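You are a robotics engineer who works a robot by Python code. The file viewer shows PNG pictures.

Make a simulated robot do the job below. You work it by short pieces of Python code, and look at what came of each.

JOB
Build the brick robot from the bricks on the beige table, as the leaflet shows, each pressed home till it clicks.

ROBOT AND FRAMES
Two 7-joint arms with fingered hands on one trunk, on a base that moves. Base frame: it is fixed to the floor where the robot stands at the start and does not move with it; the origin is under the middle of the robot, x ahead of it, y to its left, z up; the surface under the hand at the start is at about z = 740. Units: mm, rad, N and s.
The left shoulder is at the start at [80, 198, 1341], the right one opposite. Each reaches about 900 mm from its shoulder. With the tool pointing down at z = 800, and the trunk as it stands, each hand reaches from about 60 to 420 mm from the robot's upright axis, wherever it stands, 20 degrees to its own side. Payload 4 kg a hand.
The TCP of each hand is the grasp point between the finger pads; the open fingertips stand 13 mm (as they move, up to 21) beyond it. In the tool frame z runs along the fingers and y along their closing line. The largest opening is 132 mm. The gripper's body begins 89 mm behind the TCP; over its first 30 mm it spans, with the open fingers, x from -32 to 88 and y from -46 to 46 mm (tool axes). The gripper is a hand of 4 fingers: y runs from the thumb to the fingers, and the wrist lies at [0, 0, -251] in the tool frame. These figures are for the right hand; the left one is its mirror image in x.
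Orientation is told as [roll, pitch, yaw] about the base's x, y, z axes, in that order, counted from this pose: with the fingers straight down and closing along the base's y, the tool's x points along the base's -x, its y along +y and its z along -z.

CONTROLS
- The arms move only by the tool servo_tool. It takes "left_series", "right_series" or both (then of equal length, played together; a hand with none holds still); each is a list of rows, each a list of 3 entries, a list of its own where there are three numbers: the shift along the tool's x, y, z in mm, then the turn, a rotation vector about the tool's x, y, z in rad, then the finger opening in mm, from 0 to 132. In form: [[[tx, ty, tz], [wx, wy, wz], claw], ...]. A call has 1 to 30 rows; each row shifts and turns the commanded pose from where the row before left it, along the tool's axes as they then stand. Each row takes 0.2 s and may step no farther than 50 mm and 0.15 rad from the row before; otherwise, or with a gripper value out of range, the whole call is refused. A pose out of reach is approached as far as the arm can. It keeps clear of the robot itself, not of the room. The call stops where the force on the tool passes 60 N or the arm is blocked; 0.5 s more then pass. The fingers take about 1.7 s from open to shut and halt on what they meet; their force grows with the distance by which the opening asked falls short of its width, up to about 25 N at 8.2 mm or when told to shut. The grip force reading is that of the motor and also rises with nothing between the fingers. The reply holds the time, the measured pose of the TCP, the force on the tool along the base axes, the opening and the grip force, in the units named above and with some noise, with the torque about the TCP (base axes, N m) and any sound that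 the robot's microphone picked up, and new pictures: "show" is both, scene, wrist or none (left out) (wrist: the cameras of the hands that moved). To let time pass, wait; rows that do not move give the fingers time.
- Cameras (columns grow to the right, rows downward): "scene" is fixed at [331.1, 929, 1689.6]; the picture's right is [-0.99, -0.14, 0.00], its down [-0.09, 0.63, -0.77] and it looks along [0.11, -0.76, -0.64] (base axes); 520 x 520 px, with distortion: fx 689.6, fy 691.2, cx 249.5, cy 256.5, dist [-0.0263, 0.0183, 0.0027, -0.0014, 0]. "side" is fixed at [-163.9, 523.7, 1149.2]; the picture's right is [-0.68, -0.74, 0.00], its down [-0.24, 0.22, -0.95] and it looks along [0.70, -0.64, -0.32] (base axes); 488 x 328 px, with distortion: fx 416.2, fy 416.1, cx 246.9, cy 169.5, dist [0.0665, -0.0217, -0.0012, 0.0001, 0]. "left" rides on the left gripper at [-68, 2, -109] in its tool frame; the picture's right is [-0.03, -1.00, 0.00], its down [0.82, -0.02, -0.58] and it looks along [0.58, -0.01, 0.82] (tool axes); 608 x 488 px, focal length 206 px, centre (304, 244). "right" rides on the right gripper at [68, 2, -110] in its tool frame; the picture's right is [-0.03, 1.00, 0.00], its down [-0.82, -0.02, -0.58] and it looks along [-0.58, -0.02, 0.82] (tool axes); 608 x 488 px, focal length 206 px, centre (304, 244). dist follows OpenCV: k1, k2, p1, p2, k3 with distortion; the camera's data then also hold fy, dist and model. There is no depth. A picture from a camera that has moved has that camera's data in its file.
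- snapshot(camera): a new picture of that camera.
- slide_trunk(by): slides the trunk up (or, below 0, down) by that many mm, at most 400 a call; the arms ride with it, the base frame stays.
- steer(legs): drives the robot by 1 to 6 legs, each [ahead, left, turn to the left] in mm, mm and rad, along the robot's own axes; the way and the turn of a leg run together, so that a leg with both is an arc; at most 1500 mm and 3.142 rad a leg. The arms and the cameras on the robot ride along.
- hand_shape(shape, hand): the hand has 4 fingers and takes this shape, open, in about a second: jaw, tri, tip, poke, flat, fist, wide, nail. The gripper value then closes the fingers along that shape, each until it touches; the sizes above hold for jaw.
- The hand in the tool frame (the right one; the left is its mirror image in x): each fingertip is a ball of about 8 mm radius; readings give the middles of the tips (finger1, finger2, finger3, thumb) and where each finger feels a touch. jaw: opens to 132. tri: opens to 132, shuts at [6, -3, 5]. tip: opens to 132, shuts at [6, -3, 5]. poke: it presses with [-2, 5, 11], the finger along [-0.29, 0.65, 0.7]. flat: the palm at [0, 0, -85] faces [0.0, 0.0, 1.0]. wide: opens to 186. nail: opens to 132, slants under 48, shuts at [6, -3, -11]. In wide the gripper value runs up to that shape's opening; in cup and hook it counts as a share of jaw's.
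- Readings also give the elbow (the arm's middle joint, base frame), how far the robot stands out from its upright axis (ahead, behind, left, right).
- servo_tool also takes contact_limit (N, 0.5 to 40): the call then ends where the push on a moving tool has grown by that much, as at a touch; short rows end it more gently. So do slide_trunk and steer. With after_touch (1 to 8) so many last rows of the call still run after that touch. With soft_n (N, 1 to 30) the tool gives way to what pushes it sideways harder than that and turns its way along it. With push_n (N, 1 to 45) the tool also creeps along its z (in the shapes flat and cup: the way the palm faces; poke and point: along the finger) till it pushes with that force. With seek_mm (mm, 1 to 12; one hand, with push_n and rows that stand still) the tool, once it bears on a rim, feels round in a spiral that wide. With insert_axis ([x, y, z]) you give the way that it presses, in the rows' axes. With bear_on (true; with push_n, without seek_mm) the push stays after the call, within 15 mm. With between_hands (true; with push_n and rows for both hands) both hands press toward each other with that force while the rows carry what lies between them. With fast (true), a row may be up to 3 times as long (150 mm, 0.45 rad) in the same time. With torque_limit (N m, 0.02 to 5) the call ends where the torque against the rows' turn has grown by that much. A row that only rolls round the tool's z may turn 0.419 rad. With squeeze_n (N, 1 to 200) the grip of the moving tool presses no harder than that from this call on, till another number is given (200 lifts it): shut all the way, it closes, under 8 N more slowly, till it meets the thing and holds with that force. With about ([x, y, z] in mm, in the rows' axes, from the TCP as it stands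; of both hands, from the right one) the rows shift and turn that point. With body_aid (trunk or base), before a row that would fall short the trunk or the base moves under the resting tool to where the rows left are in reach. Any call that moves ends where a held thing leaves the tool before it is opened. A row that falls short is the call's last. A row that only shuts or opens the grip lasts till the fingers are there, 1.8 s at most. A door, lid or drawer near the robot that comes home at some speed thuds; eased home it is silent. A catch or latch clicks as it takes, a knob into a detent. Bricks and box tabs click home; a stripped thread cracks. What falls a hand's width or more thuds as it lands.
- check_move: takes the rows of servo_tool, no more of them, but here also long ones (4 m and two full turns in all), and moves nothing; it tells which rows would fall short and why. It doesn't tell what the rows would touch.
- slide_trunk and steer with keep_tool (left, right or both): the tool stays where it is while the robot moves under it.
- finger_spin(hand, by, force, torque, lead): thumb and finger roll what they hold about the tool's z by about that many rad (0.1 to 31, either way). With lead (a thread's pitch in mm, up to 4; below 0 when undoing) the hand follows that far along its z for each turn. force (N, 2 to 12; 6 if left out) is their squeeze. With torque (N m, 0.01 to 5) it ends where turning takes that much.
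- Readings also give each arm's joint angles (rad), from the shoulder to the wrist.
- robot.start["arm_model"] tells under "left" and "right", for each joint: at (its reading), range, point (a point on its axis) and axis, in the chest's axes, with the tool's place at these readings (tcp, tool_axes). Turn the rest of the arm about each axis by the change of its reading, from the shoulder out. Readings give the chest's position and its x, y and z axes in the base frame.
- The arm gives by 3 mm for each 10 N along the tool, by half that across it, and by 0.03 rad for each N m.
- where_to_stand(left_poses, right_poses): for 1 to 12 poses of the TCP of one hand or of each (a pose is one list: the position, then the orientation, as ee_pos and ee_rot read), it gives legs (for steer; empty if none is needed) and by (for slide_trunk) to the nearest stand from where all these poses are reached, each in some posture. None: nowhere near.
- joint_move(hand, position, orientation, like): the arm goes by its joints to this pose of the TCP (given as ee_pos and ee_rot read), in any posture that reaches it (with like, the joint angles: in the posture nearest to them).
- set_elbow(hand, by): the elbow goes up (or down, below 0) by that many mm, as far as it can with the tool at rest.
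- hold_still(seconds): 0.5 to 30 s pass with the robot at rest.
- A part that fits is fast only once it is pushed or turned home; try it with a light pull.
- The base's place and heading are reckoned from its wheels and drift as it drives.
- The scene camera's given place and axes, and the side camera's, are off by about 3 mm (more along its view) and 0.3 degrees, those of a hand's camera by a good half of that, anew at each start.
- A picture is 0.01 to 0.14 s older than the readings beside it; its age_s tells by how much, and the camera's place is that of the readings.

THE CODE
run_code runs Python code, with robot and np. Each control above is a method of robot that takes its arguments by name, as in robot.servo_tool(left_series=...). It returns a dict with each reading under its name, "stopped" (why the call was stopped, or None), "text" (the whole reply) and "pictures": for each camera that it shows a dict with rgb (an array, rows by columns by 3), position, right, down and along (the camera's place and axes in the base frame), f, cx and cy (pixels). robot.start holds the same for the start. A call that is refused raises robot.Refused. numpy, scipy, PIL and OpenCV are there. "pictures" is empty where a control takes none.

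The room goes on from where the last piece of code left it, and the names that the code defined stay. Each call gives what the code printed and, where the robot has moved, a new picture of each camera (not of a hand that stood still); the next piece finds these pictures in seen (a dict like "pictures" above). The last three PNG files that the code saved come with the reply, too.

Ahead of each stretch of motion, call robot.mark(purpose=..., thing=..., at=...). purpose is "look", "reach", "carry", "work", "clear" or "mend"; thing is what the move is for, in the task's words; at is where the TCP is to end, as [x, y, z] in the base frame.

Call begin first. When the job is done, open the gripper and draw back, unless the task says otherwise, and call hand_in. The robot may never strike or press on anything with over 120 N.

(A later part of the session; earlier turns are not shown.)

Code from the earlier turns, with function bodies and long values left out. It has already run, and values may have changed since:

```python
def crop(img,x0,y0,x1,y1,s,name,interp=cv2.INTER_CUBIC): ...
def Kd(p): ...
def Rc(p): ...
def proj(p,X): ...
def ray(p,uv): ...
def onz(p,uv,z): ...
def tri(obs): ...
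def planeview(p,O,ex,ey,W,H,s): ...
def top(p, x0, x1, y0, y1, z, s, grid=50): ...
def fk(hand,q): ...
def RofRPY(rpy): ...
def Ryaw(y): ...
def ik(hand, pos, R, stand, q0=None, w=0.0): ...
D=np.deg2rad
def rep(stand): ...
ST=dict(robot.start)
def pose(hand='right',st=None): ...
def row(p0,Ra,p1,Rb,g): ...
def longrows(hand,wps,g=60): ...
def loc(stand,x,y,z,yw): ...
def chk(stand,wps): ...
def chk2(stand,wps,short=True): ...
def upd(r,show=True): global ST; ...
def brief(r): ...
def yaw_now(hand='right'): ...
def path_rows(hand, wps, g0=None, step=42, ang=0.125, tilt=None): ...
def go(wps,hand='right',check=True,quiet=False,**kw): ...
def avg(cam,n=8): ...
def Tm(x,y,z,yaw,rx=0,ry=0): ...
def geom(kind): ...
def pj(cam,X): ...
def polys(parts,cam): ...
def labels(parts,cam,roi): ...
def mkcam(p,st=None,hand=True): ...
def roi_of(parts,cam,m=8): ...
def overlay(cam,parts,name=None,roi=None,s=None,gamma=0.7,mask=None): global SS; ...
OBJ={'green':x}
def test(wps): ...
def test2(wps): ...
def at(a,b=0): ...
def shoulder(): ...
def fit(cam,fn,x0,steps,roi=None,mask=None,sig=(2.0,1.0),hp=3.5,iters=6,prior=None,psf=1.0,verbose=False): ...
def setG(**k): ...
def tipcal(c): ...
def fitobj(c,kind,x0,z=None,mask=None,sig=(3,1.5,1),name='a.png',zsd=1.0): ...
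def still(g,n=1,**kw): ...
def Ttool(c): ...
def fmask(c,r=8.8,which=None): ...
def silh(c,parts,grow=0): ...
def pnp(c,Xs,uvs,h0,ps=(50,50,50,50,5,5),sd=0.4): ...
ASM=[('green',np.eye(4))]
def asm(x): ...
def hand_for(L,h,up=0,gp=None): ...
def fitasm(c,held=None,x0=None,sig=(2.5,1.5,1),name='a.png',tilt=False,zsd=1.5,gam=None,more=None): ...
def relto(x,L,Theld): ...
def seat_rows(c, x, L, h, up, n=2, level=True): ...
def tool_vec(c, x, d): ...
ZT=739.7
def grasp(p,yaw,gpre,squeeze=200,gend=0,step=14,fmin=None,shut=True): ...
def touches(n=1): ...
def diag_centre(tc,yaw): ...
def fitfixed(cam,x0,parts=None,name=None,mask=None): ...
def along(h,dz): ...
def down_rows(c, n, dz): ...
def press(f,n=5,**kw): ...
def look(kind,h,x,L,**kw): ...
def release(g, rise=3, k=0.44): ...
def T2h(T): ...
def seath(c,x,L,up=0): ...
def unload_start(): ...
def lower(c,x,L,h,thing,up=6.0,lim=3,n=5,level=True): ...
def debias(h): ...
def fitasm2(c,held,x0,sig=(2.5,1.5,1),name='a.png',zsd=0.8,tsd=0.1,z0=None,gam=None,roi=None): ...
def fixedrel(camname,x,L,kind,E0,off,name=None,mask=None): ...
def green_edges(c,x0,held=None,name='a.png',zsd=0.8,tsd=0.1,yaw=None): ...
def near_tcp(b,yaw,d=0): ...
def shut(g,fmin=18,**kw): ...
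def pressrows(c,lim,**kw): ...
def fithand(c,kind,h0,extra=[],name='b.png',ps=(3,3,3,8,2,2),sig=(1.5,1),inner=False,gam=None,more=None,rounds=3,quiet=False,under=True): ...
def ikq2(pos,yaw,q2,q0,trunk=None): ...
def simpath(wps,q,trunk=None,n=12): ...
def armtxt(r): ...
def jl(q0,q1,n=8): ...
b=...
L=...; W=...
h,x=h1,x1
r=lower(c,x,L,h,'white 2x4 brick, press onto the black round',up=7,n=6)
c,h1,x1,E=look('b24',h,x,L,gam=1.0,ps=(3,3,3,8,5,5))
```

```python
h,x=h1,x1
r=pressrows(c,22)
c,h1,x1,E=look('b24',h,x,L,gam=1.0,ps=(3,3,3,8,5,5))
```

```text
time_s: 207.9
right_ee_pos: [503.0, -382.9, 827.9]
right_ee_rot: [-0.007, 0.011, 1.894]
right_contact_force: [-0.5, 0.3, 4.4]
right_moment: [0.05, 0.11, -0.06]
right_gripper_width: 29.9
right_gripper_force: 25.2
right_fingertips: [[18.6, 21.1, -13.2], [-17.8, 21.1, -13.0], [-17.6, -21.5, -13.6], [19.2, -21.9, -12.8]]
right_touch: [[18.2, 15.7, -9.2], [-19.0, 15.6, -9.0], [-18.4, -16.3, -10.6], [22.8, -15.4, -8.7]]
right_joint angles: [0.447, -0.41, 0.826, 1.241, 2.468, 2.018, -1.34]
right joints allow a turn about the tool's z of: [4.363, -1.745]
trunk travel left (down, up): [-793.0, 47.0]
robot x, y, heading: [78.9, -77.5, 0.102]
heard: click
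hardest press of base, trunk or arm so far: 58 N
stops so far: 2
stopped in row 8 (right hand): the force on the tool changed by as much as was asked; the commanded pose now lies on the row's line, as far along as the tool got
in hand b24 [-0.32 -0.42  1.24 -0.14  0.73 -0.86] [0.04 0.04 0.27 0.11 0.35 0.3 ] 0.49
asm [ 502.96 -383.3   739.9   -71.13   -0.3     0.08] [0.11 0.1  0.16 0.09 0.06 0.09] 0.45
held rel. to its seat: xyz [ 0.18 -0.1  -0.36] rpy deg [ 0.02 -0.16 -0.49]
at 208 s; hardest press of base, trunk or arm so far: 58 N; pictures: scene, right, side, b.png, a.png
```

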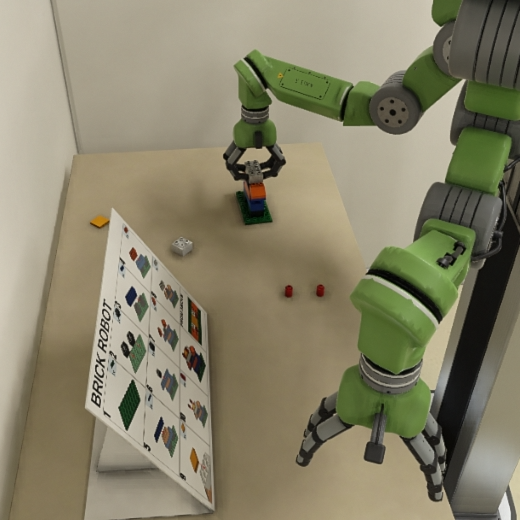

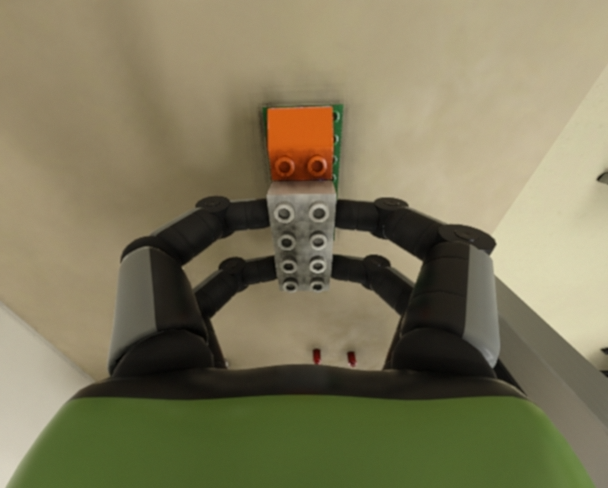

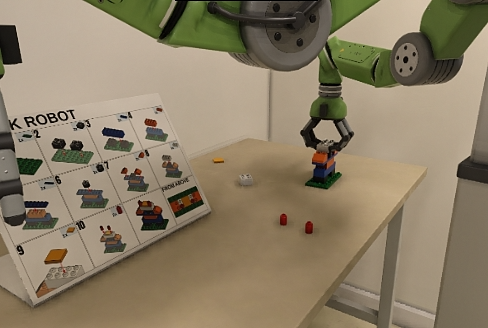

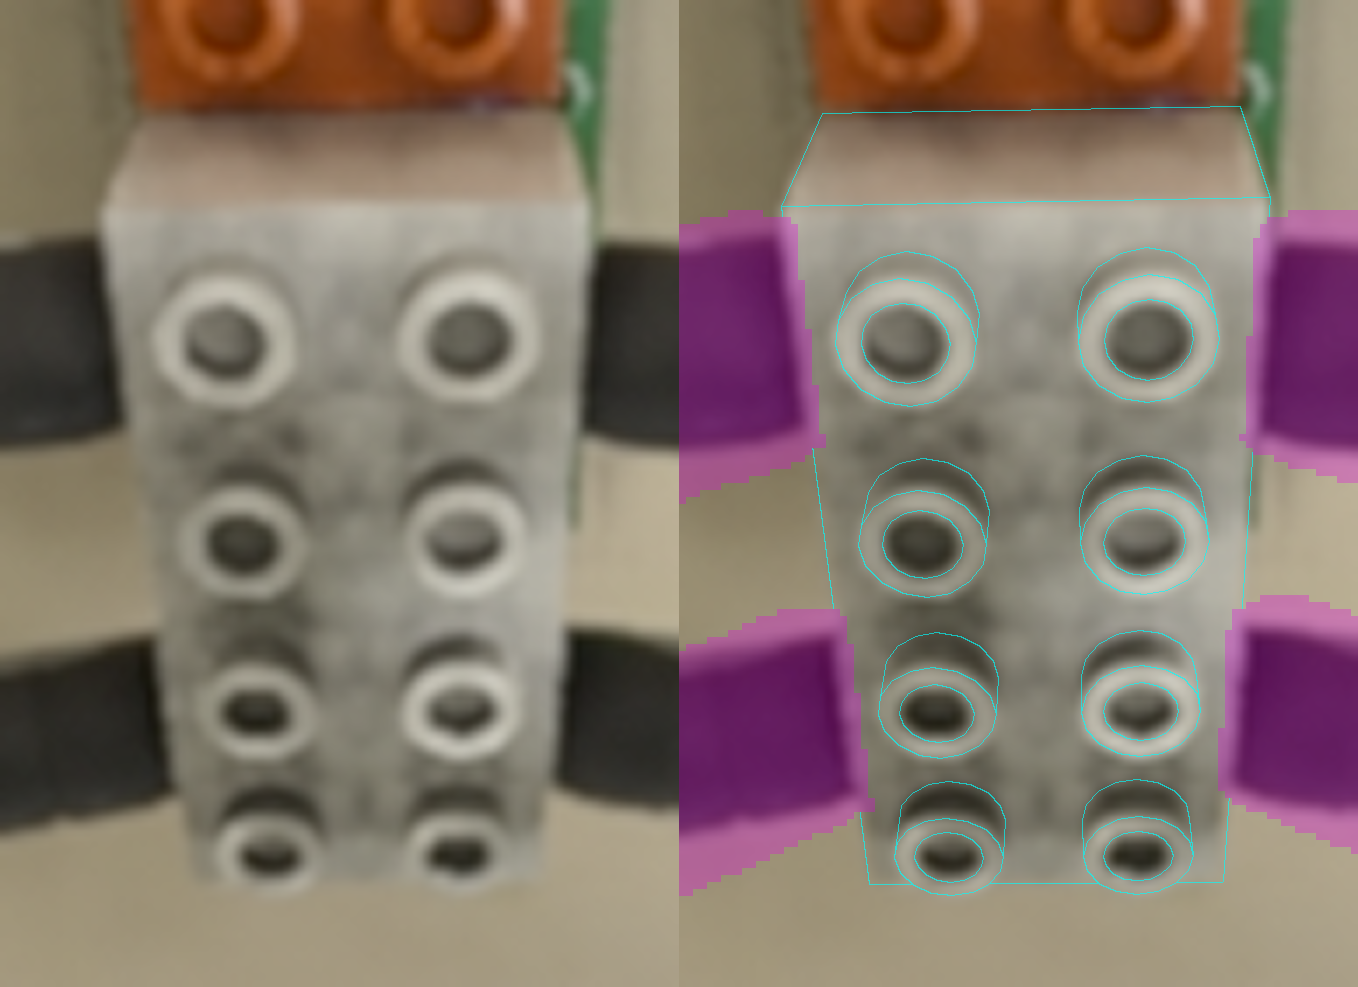

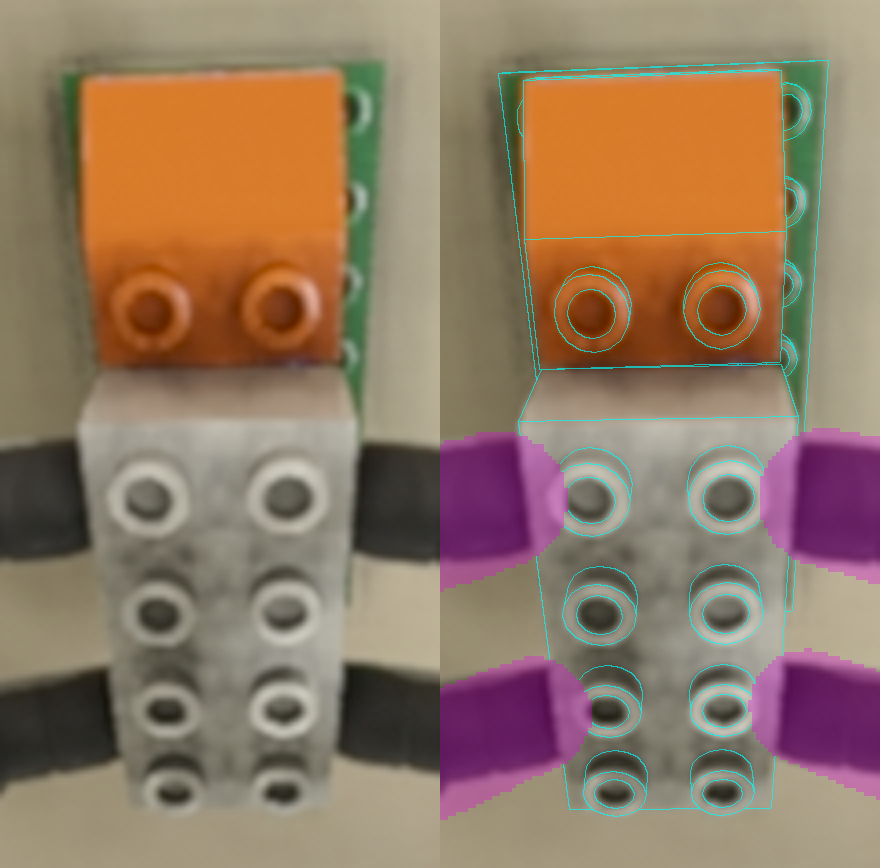

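```python
x=x1; ASM.append(('b24',L))
robot.mark(purpose='clear',thing='white 2x4 brick',at=[503,-383,870])
r=release(44,rise=2)
c=mkcam(avg('right',4)); x=fitasm(c,None,x); GP=np.r_[x[0],x[1],ZT,x[3]]
sc=avg('scene',3); sd=avg('side',3)
crop(np.clip(sc['rgb'],0,255).astype('uint8'),0,0,200,520,3,'/tmp/b.png')
crop(np.clip(sd['rgb'],0,255).astype('uint8'),170,60,440,240,4,'/tmp/c.png')
```

```text
time_s: 210.5
right_ee_pos: [502.1, -382.8, 831.5]
right_ee_rot: [-0.007, 0.009, 1.892]
right_contact_force: [-1.2, -0.3, -0.5]
right_moment: [0.01, -0.01, 0.0]
right_gripper_width: 43.1
right_gripper_force: 0.0
right_fingertips: [[18.3, 30.0, -12.0], [-18.4, 28.7, -11.3], [-18.2, -29.9, -10.6], [18.2, -28.7, -11.4]]
right_joint angles: [0.449, -0.414, 0.833, 1.243, 2.463, 2.026, -1.347]
right joints allow a turn about the tool's z of: [4.363, -1.745]
trunk travel left (down, up): [-793.0, 47.0]
robot x, y, heading: [78.7, -77.5, 0.102]
hardest press of base, trunk or arm so far: 58 N
stops so far: 2
asm [ 502.8  -382.37  741.04  -71.23   -0.19    0.16] [0.09 0.1  0.1  0.06 0.05 0.07] 0.5
at 211 s; hardest press of base, trunk or arm so far: 58 N; pictures: scene, right, side, a.png, b.png, c.png
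```

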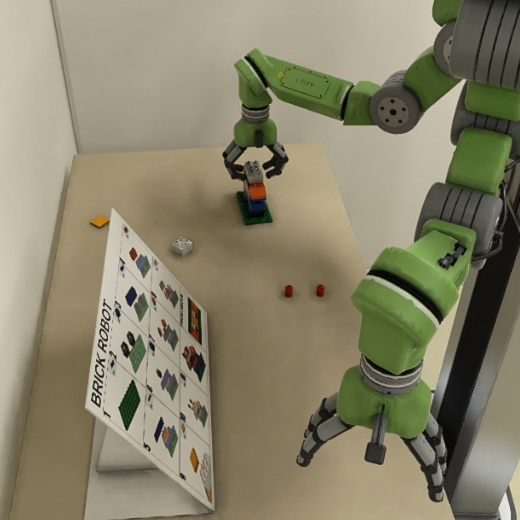

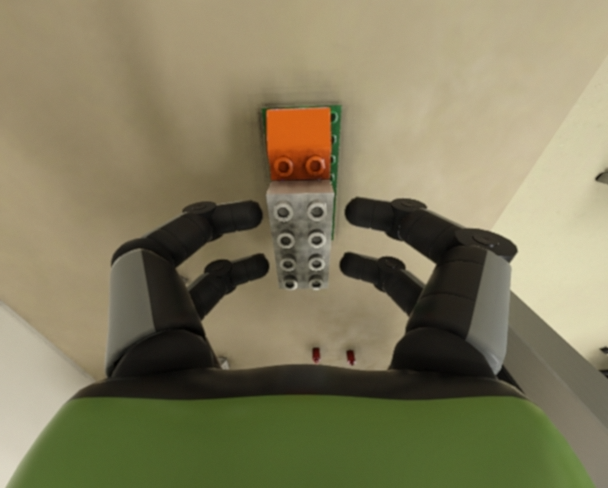

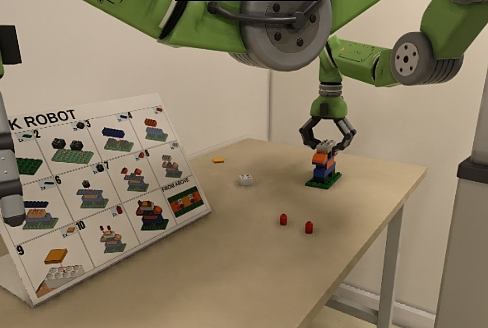

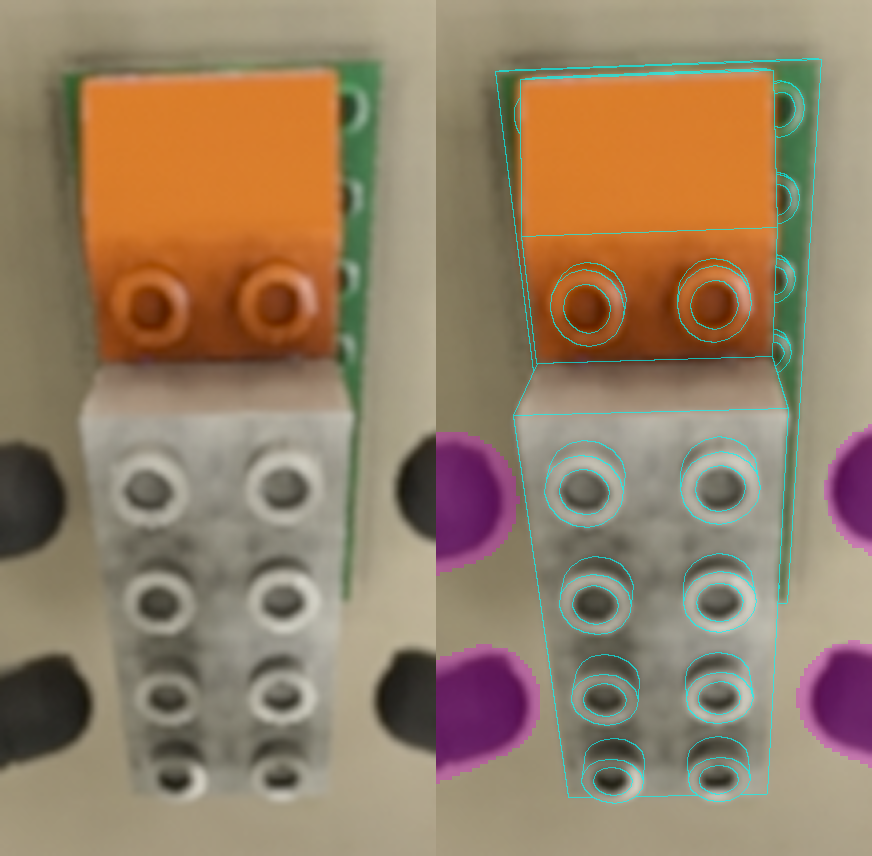

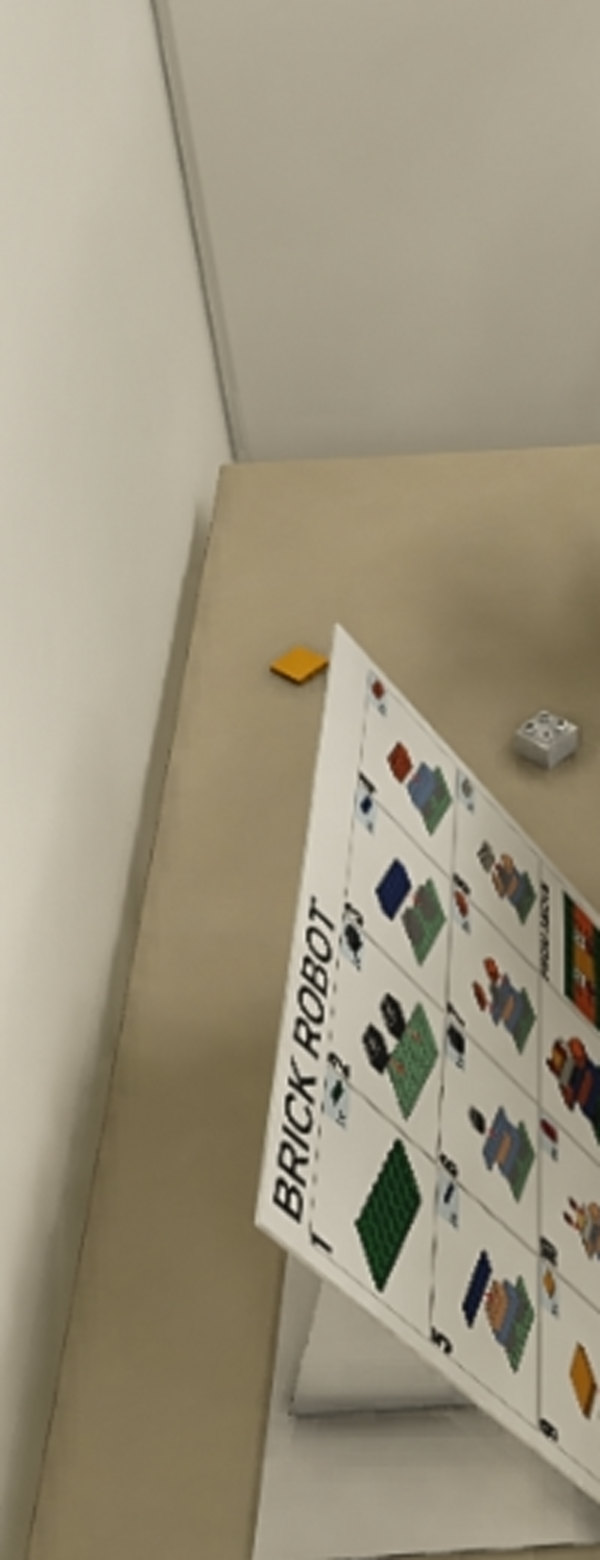

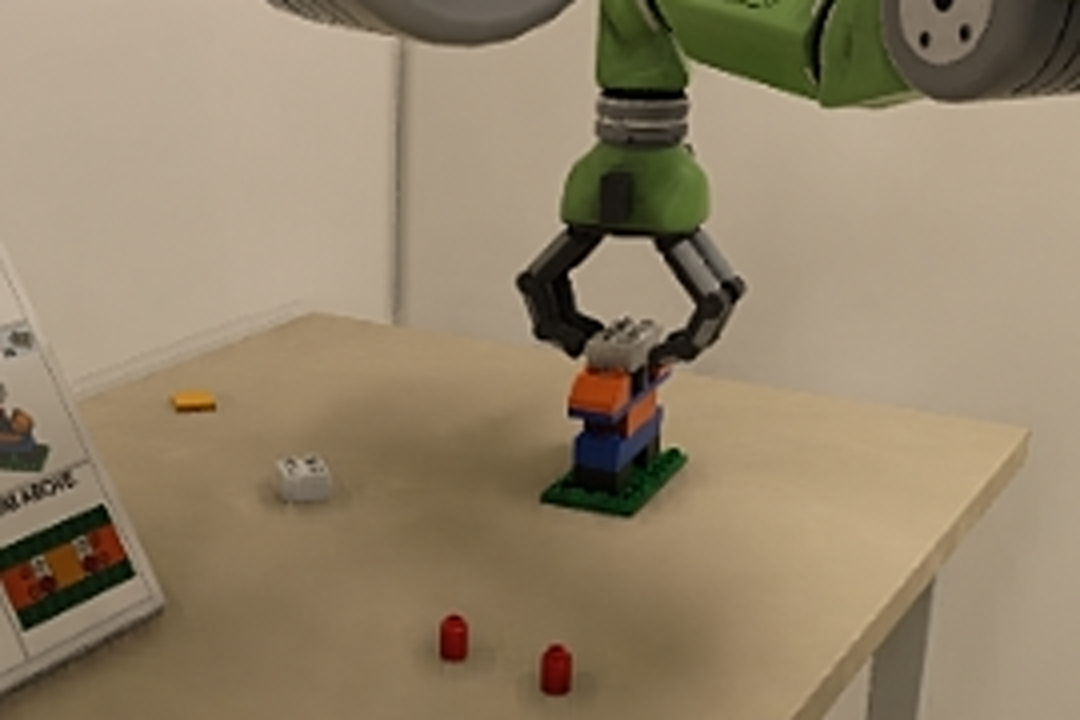

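```python
e1=onz(sc,[[220/3,465/3]],740); e2=onz(sc,[[28/3,1556/3]],740); print(e1,e2)
e1=np.ravel(e1);e2=np.ravel(e2); dv=(e2-e1)[:2]; dv/=np.linalg.norm(dv); nrm=np.array([dv[1],-dv[0]]); print('dir',np.rad2deg(np.arctan2(dv[1],dv[0])),nrm)
a1=ray(sc,[200/3,260/3])[0]; a2=ray(sd,[170+399/4,60+200/4])[0]
t=np.linalg.lstsq(np.c_[a1[:2],-a2[:2]],(np.array(sd['position'])-np.array(sc['position']))[:2],rcond=None)[0]
X=np.array(sc['position'])+t[0]*a1; print('corner',X,'beyond edge',(X[:2]-e1[:2])@nrm)
T=OBJ['tile'][:2]; print('tile to edge',(e1[:2]-T)@nrm)
for yw in [-26.5,63.5,153.5]:
    tcp=near_tcp(OBJ['tile'],yw,2); u=np.array([np.cos(D(yw)),np.sin(D(yw))]); v=np.array([-u[1],u[0]])
    ptsx=[tcp-u*90+v*s for s in(-20,20)]+[tcp+u*a+v*s for a in(-35,35) for s in (-82,82)]+[tcp+55*nrm]
    print(yw,tcp,'beyond edge',max((p_-e1[:2])@nrm for p_ in ptsx))
```

```text
[[1010.58 -549.27  740.  ]] [[759.68 447.88 740.  ]]
dir 104.12379324965826 [0.97 0.24]
corner [1086.92 -754.13  830.58] beyond edge 24.038960598240287
tile to edge 94.55446995899207
-26.5 [ 861.44 -281.81] beyond edge 0.5799207997203333
63.5 [ 852.46 -254.99] beyond edge 3.4935321193168942
153.5 [ 825.64 -263.96] beyond edge -28.40261106020883
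at 211 s; hardest press of base, trunk or arm so far: 58 N; pictures: none, as the robot has not moved
```

```python
pt=near_tcp(OBJ['tile'],153.5,2); hd=ST['robot x, y, heading'][2]; FW=85; off=FW*np.array([np.cos(hd),np.sin(hd)])
pe=pt-off; print(pe)
W=[(503,-382,864,108.5,44),(560,-355,885,120,44),(670,-300,902,142,44),(pe[0],pe[1],905,153.5,44)]
q=np.array(ST['right_joint angles']); q1=simpath([(*ST['right_ee_pos'],108.4)]+W,q); simpath([(pe[0],pe[1],905,153.5),(pe[0],pe[1],868,153.5)],q1)
robot.mark(purpose='reach',thing='yellow 2x2 tile',at=[float(pt[0]),float(pt[1]),737])
r=go(W,quiet=True)
if r is not None and not r['stopped']:
    armtxt(r)
    r=upd(robot.steer(legs=[[FW,0,0]]),False); armtxt(r); print(r['robot x, y, heading'])
    if not r['stopped']:
        dz=772-r['right_ee_pos'][2]
        r=upd(robot.slide_trunk(by=float(dz)),False); armtxt(r); print(r['left_ee_pos'])
        c=mkcam(avg('right',4)); b=fitobj(c,'tile',np.r_[OBJ['tile'][:3],153.5],mask=fmask(c))
```

```text
[ 741.08 -272.62]
[ 503.  -382.   864.   108.5] [ 0.45 -0.44  0.93  1.25  2.39  2.16 -1.43] j3 [  14. -165. -152.] el [ 113. -213. -283.]
[ 560. -355.  885.  120.] [ 0.34 -0.28  0.94  1.1   2.36  2.21 -1.54] j3 [  35. -181. -161.] el [ 160. -225. -271.]
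[ 670. -300.  902.  142.] [ 0.17  0.17  0.77  0.76  2.42  2.11 -1.7 ] j3 [ 107. -201. -165.] el [ 261. -228. -234.]
[ 741.08 -272.62  905.    153.5 ] [ 0.12  0.59  0.47  0.5   2.53  1.91 -1.74] j3 [ 171. -207. -139.] el [ 334. -226. -189.]
[ 741.08 -272.62  868.    153.5 ] [ 0.12  0.66  0.33  0.47  2.6   1.76 -1.67] j3 [ 181. -208. -131.] el [ 340. -227. -193.]
['right_ee_pos: [742.6, -272.2, 905.5]', 'right_ee_rot: [0.001, -0.009, 2.681]', 'right_contact_force: [0.0, 0.5, -0.3]', 'right_joint angles: [0.115, 0.586, 0.476, 0.508, 2.524, 1.922, -1.747]', 'right_elbow: [438.6, -264.9, 1192.7]', 'trunk travel left (down, up): [-793.0, 47.0]', 'stops so far: 2']
['right_ee_pos: [829.8, -262.2, 903.3]', 'right_ee_rot: [-0.002, -0.003, 2.679]', 'right_contact_force: [-0.9, 0.6, 0.7]', 'right_joint angles: [0.115, 0.574, 0.483, 0.52, 2.525, 1.918, -1.742]', 'right_elbow: [517.7, -261.2, 1189.8]', 'trunk travel left (down, up): [-792.0, 48.0]', 'stops so far: 2']
[165.9, -71.0, 0.099]
['right_ee_pos: [826.9, -261.8, 772.6]', 'right_ee_rot: [-0.003, -0.002, 2.679]', 'right_contact_force: [-0.7, -0.3, -0.7]', 'right_joint angles: [0.113, 0.588, 0.447, 0.541, 2.527, 1.916, -1.74]', 'right_elbow: [519.7, -259.2, 1059.4]', 'trunk travel left (down, up): [-661.0, 179.0]', 'stops so far: 2']
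[338.6, 470.6, 882.3]
tile [ 842.85 -272.25  737.89  152.91] [0.25 0.12 0.49 0.38] 0.54 in tool [19.    2.33 34.67] dyaw 359.42
at 217 s; hardest press of base, trunk or arm so far: 58 N; pictures: scene, right, left, side, a.png
```

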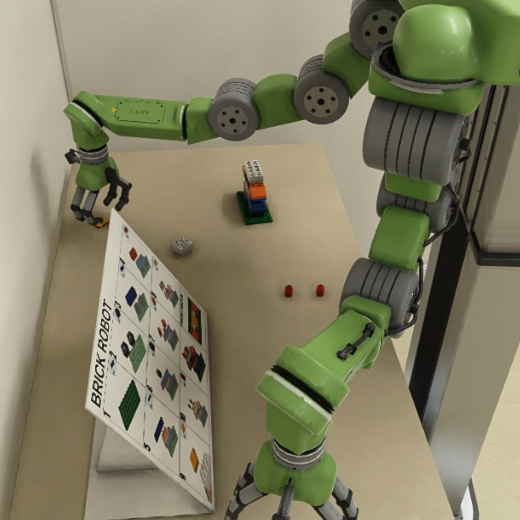

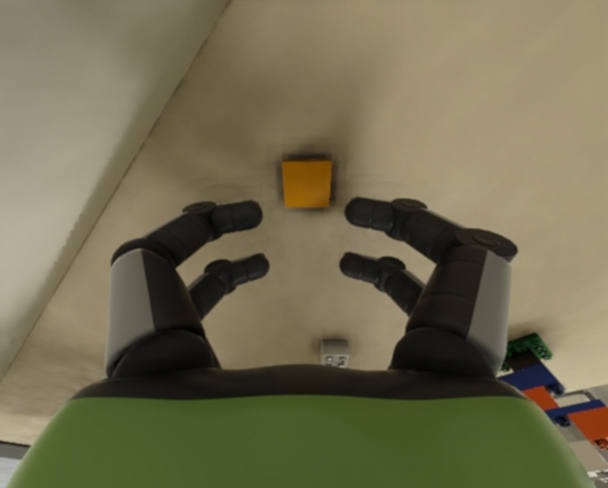

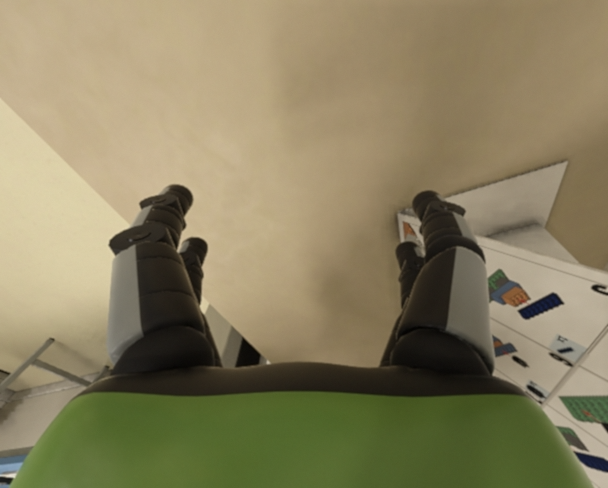

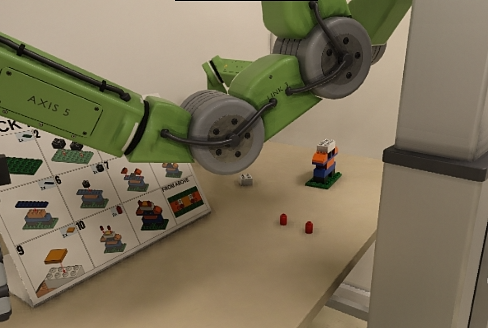

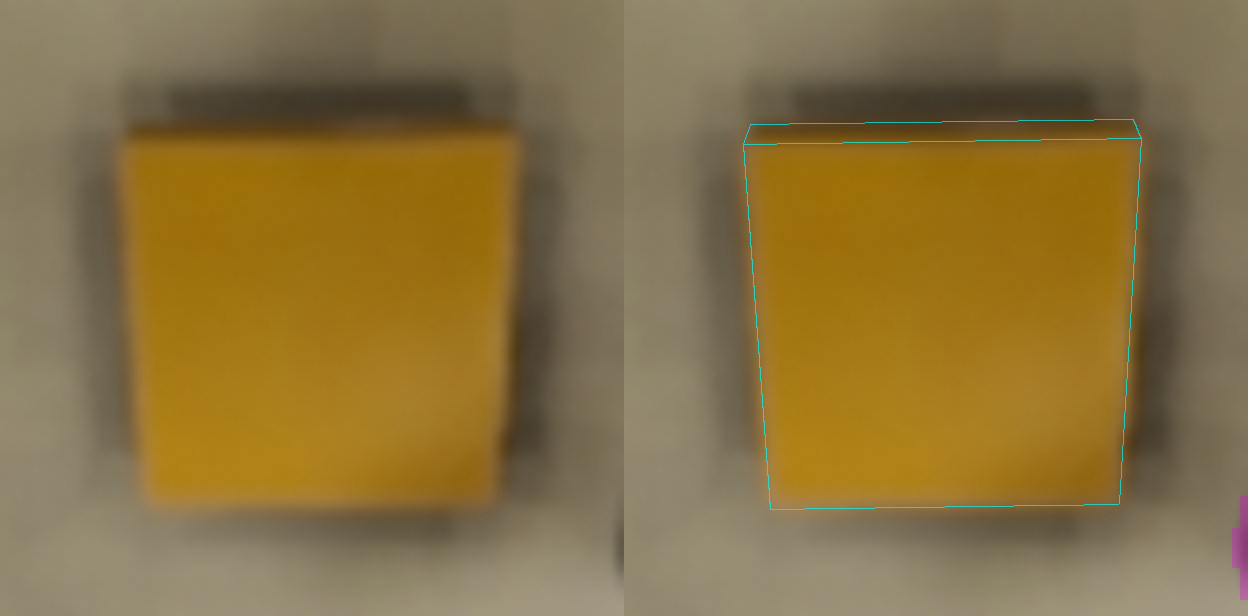

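```python
OBJ['tile']=b
p=near_tcp(b,152.9,1.5); print(p)
W=[(p[0],p[1],750,152.9,42),(p[0],p[1],740.5,152.9,42)]
r=go(W,step=14,quiet=True); armtxt(r)
r=upd(robot.servo_tool(right_series=[[[0,0,0],[0,0,0],42]]*3,push_n=4))
c=mkcam(avg('right',4)); b=fitobj(c,'tile',b,z=738,mask=fmask(c))
```

```text
[ 825.49 -263.36]
['right_ee_pos: [825.9, -263.6, 740.5]', 'right_ee_rot: [-0.001, -0.002, 2.67]', 'right_contact_force: [-0.8, -0.2, 0.2]', 'right_joint angles: [0.117, 0.641, 0.332, 0.51, 2.587, 1.789, -1.676]', 'right_elbow: [523.6, -259.8, 1051.5]', 'trunk travel left (down, up): [-661.0, 179.0]', 'stops so far: 2']
time_s: 219.1
right_ee_pos: [827.0, -265.1, 736.9]
right_ee_rot: [-0.001, 0.0, 2.67]
right_contact_force: [1.4, -0.1, 4.1]
right_mean force: [0.14, 0.03, 0.89]
right_moment: [0.0, 0.01, 0.0]
right_gripper_width: 42.6
right_gripper_force: 0.1
right_fingertips: [[18.1, 28.0, -10.7], [-18.4, 28.7, -11.3], [-18.5, -29.0, -10.5], [18.2, -28.7, -11.4]]
right_touch: [[17.6, 23.7, -3.8], [-17.9, 26.0, -2.4], [-18.4, -25.5, -3.1], -]
right_joint angles: [0.117, 0.649, 0.318, 0.506, 2.595, 1.773, -1.667]
right joints allow a turn about the tool's z of: [4.712, -1.396]
trunk travel left (down, up): [-661.0, 179.0]
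robot x, y, heading: [165.5, -71.0, 0.099]
hardest press of base, trunk or arm so far: 58 N
stops so far: 2
tile [ 842.27 -272.39  738.2   152.1 ] [0.13 0.1  0.3  0.33] 0.57 in tool [16.92 -0.44 -1.3 ] dyaw 359.12
at 219 s; hardest press of base, trunk or arm so far: 58 N; pictures: scene, right, side, a.png
```

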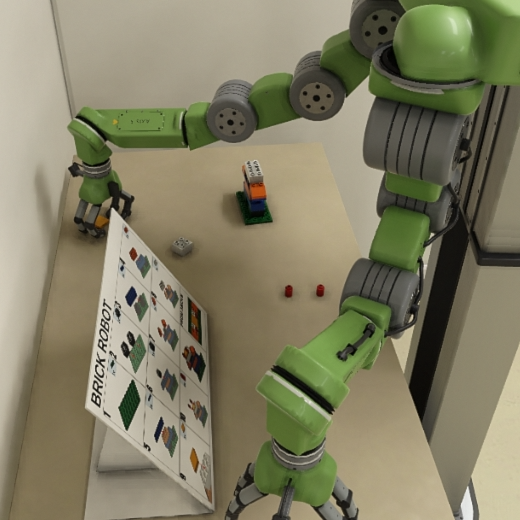

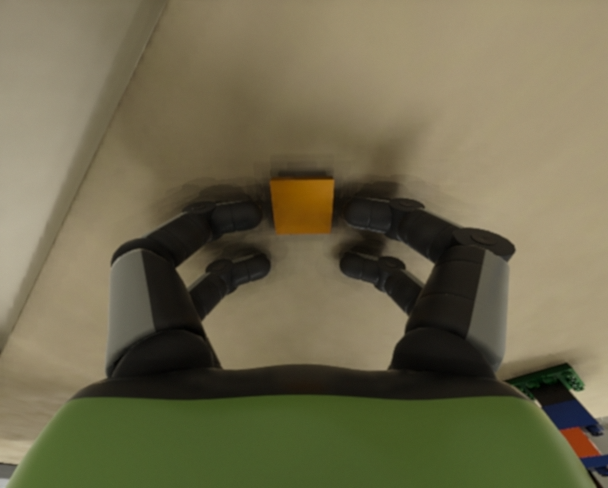

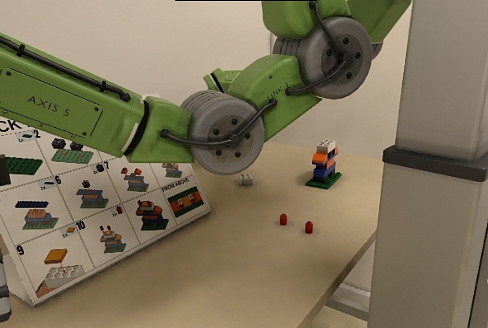

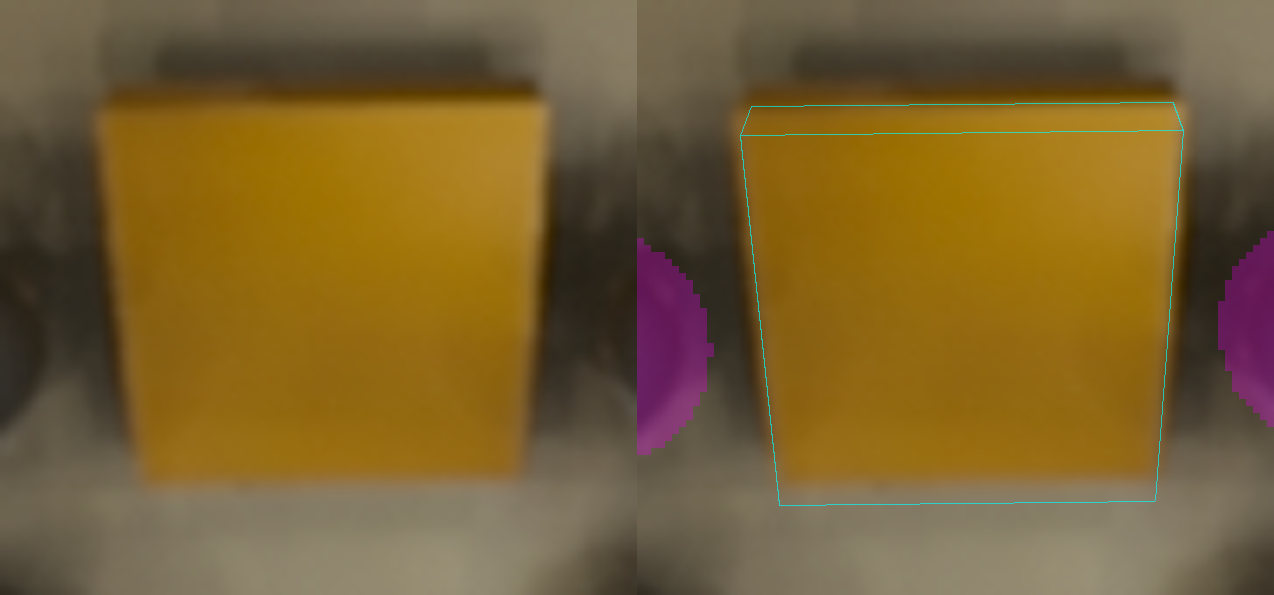

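```python
b=fitobj(c,'tile',b+np.array([2.2*np.cos(D(-27)),2.2*np.sin(D(-27)),0,0]),z=739,mask=fmask(c),sig=(1.2,0.8),name='b.png')
r=still(0,5,push_n=8,squeeze_n=10)
robot.mark(purpose='carry',thing='yellow 2x2 tile',at=[496,-364,847])
c=mkcam(avg('right',1))
r=upd(robot.servo_tool(right_series=down_rows(c,2,-4)+down_rows(c,2,-6)))
```

```text
tile [ 844.17 -273.39  738.74  152.38] [0.1  0.11 0.28 0.32] 0.54 in tool [19.06 -0.42 -1.83] dyaw 359.4
time_s: 221.4
right_ee_pos: [827.2, -263.0, 736.6]
right_ee_rot: [-0.003, 0.001, 2.672]
right_contact_force: [-1.4, 2.5, 9.0]
right_mean force: [-0.57, 0.17, 7.85]
right_moment: [-0.03, -0.1, 0.0]
right_gripper_width: 14.6
right_gripper_force: 10.1
right_fingertips: [[17.5, 20.6, -12.8], [-18.0, 5.2, -12.3], [-17.3, -4.7, -11.9], [18.2, -20.7, -11.8]]
right_touch: [[17.4, 16.3, -9.7], -, -, [18.5, -15.7, -9.3]]
right_joint angles: [0.117, 0.668, 0.298, 0.496, 2.602, 1.758, -1.66]
right joints allow a turn about the tool's z of: [4.712, -1.396]
trunk travel left (down, up): [-661.0, 179.0]
robot x, y, heading: [165.5, -71.0, 0.101]
hardest press of base, trunk or arm so far: 58 N
stops so far: 2
time_s: 222.7
right_ee_pos: [826.3, -265.3, 751.9]
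right_ee_rot: [-0.002, -0.002, 2.671]
right_contact_force: [0.0, -0.1, -0.4]
right_moment: [0.01, 0.02, -0.02]
right_gripper_width: 11.7
right_gripper_force: 9.7
right_fingertips: [[17.8, 21.2, -10.7], [-18.0, 5.2, -12.3], [-17.3, -4.7, -11.9], [18.6, -19.4, -9.9]]
right_touch: [[17.7, 16.2, -3.5], -, -, [16.3, -15.9, -4.3]]
right_joint angles: [0.117, 0.618, 0.377, 0.527, 2.564, 1.84, -1.698]
right joints allow a turn about the tool's z of: [4.712, -1.396]
trunk travel left (down, up): [-664.0, 176.0]
robot x, y, heading: [165.5, -71.0, 0.099]
hardest press of base, trunk or arm so far: 58 N
stops so far: 2
at 223 s; hardest press of base, trunk or arm so far: 58 N; pictures: scene, right, side, b.png
```

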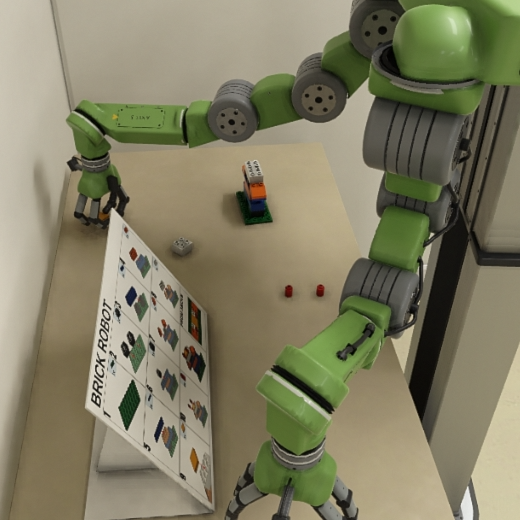

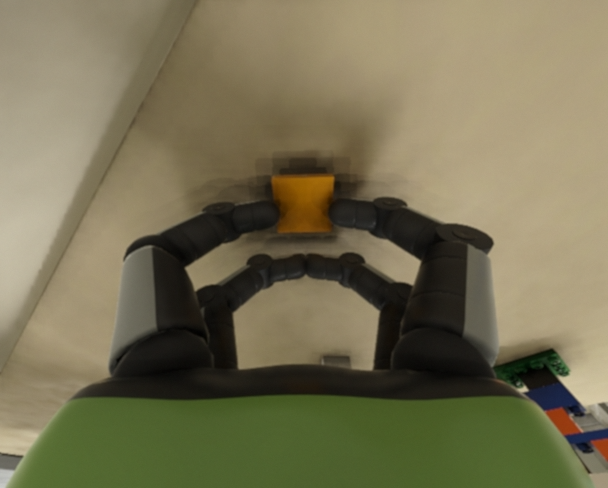

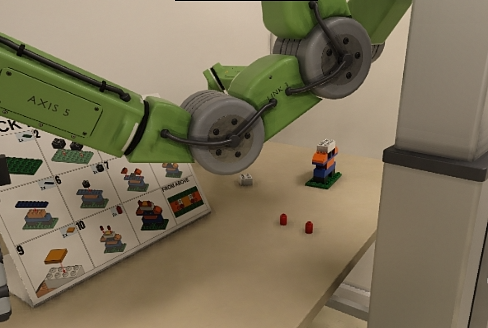

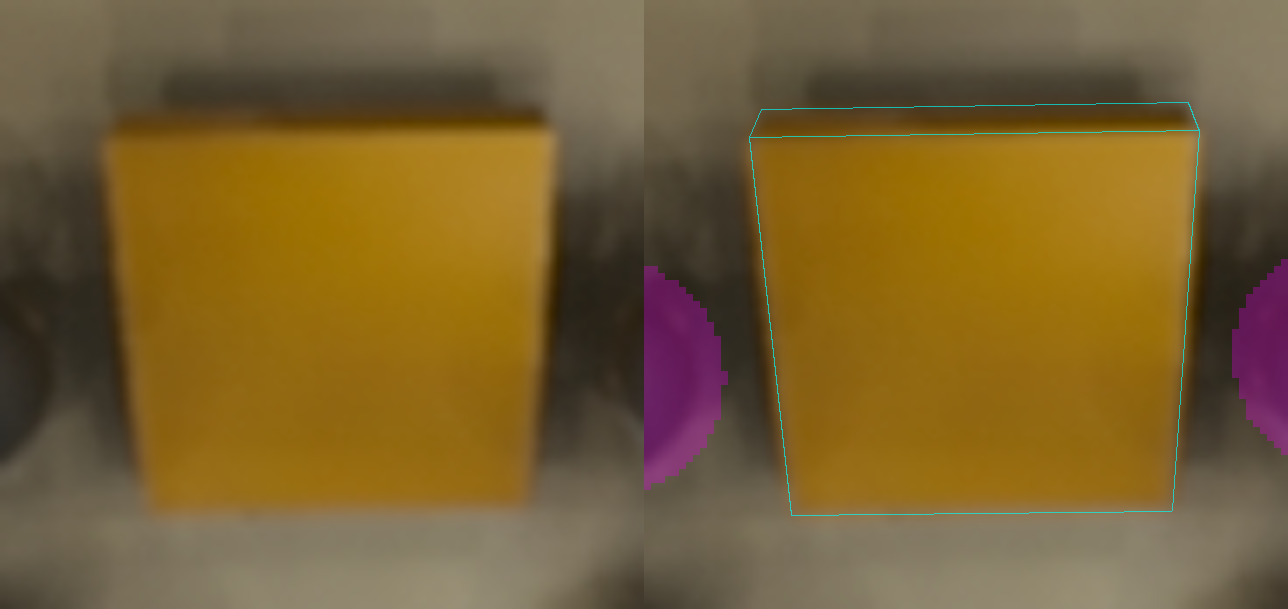

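```python
c=mkcam(avg('right',4)); h=fithand(c,'tile',np.array([-19.3,0.3,-1,0,0,0.]),gam=1.0,ps=(3,3,3,8,8,8),sig=(1.5,1,0.8))
```

```text
in hand tile [-18.83  -0.08  -0.83  -0.4    0.06  -3.98] [0.13 0.11 0.44 0.56 1.57 1.02] 0.67
at 223 s; hardest press of base, trunk or arm so far: 58 N; pictures: b.png
```

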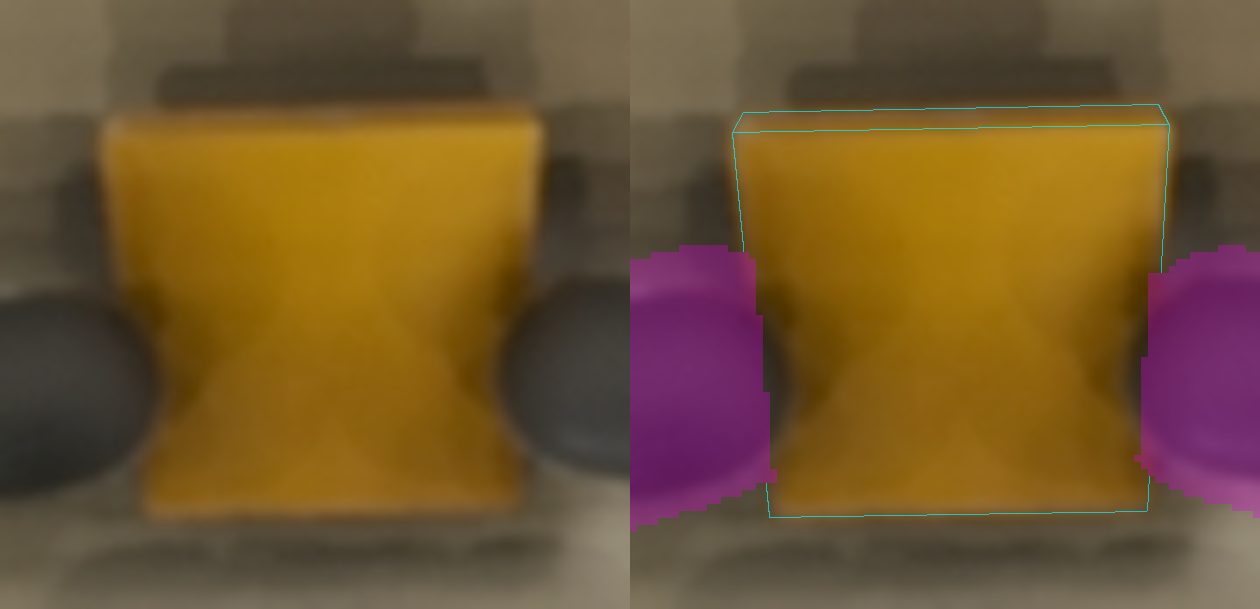

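```python
L=Tm(0,0,108.8,180)
h0=np.array([-18.8,-0.1,-0.6,-0.4,0,0.])
p,yw,tl=hand_for(L,h0,up=15); yw%=360; print(p,yw)
robot.mark(purpose='carry',thing='yellow 2x2 tile',at=[float(v) for v in hand_for(L,h0)[0]])
r=upd(robot.slide_trunk(by=130),False); armtxt(r); print(r.get('right_touch'))
if not r['stopped'] and r['right_gripper_force']>5:
    r=upd(robot.steer(legs=[[-FW,0,0]]),False); armtxt(r); print(r['robot x, y, heading'],r.get('right_touch'))
    if not r['stopped']:
        W=[(660,-300,882,140,0),(560,-345,878,119,0),(p[0]+8,p[1]+2,p[2]+5,yw+1,0),(*p,yw,0)]
        q=np.array(ST['right_joint angles']); q1=simpath([(*ST['right_ee_pos'],153)]+W,q)
        if q1[1]>-0.55:
            r=go(W,quiet=True,step=34); armtxt(r); print(r.get('right_touch'))
            c,h1,x1,E=look('tile',h,x,L,gam=1.0,ps=(3,3,3,8,8,8),under=False)
```

```text
[ 496.53 -364.64  864.1 ] 109.1709742438699
['right_ee_pos: [826.9, -264.6, 881.4]', 'right_ee_rot: [-0.002, -0.002, 2.671]', 'right_contact_force: [0.1, 0.1, 0.3]', 'right_joint angles: [0.117, 0.614, 0.4, 0.504, 2.566, 1.836, -1.696]', 'right_elbow: [519.3, -258.0, 1187.2]', 'trunk travel left (down, up): [-794.0, 46.0]', 'stops so far: 2']
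[[16.6, 16.0, -4.4], None, None, [17.0, -15.9, -4.6]]
['right_ee_pos: [738.2, -273.0, 884.0]', 'right_ee_rot: [-0.004, 0.0, 2.669]', 'right_contact_force: [0.3, 0.1, -0.7]', 'right_joint angles: [0.117, 0.614, 0.4, 0.504, 2.566, 1.836, -1.696]', 'right_elbow: [439.2, -270.0, 1185.5]', 'trunk travel left (down, up): [-791.0, 49.0]', 'stops so far: 2']
[78.4, -75.2, 0.103] [[14.8, 16.2, -3.0], None, None, [15.8, -14.8, -4.2]]
[ 660. -300.  882.  140.] [ 0.18  0.16  0.72  0.79  2.45  2.06 -1.64] j3 [ 104. -201. -165.] el [ 254. -228. -245.]
[ 560. -345.  878.  119.] [ 0.31 -0.26  0.9   1.11  2.37  2.19 -1.49] j3 [  37. -183. -162.] el [ 161. -223. -274.]
[ 504.53 -362.64  869.1   110.17] [ 0.39 -0.45  0.93  1.27  2.37  2.19 -1.42] j3 [  11. -168. -151.] el [ 113. -211. -283.]
[ 496.53 -364.64  864.1   109.17] [ 0.41 -0.47  0.92  1.29  2.38  2.17 -1.4 ] j3 [   8. -166. -150.] el [ 106. -208. -285.]
['right_ee_pos: [497.2, -365.2, 863.7]', 'right_ee_rot: [0.002, 0.001, 1.905]', 'right_contact_force: [1.0, 0.0, -0.6]', 'right_joint angles: [0.407, -0.476, 0.922, 1.306, 2.375, 2.182, -1.408]', 'right_elbow: [207.3, -271.6, 1096.9]', 'trunk travel left (down, up): [-791.0, 49.0]', 'stops so far: 2']
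[[22.6, 17.5, -2.8], None, None, [20.9, -15.9, -3.7]]
in hand tile [-19.14   0.61  -3.2   -1.15  -0.16  -0.01] [0.19 0.24 0.94 1.16 3.   1.77] 0.87
asm [ 501.8  -381.88  740.05  -71.3     0.06    0.22] [0.13 0.13 0.2  0.11 0.08 0.1 ] 0.59
held rel. to its seat: xyz [-1.41 -0.66 11.67] rpy deg [ 0.01  0.27 -0.7 ]
at 229 s; hardest press of base, trunk or arm so far: 58 N; pictures: scene, right, left, side, b.png, a.png
```

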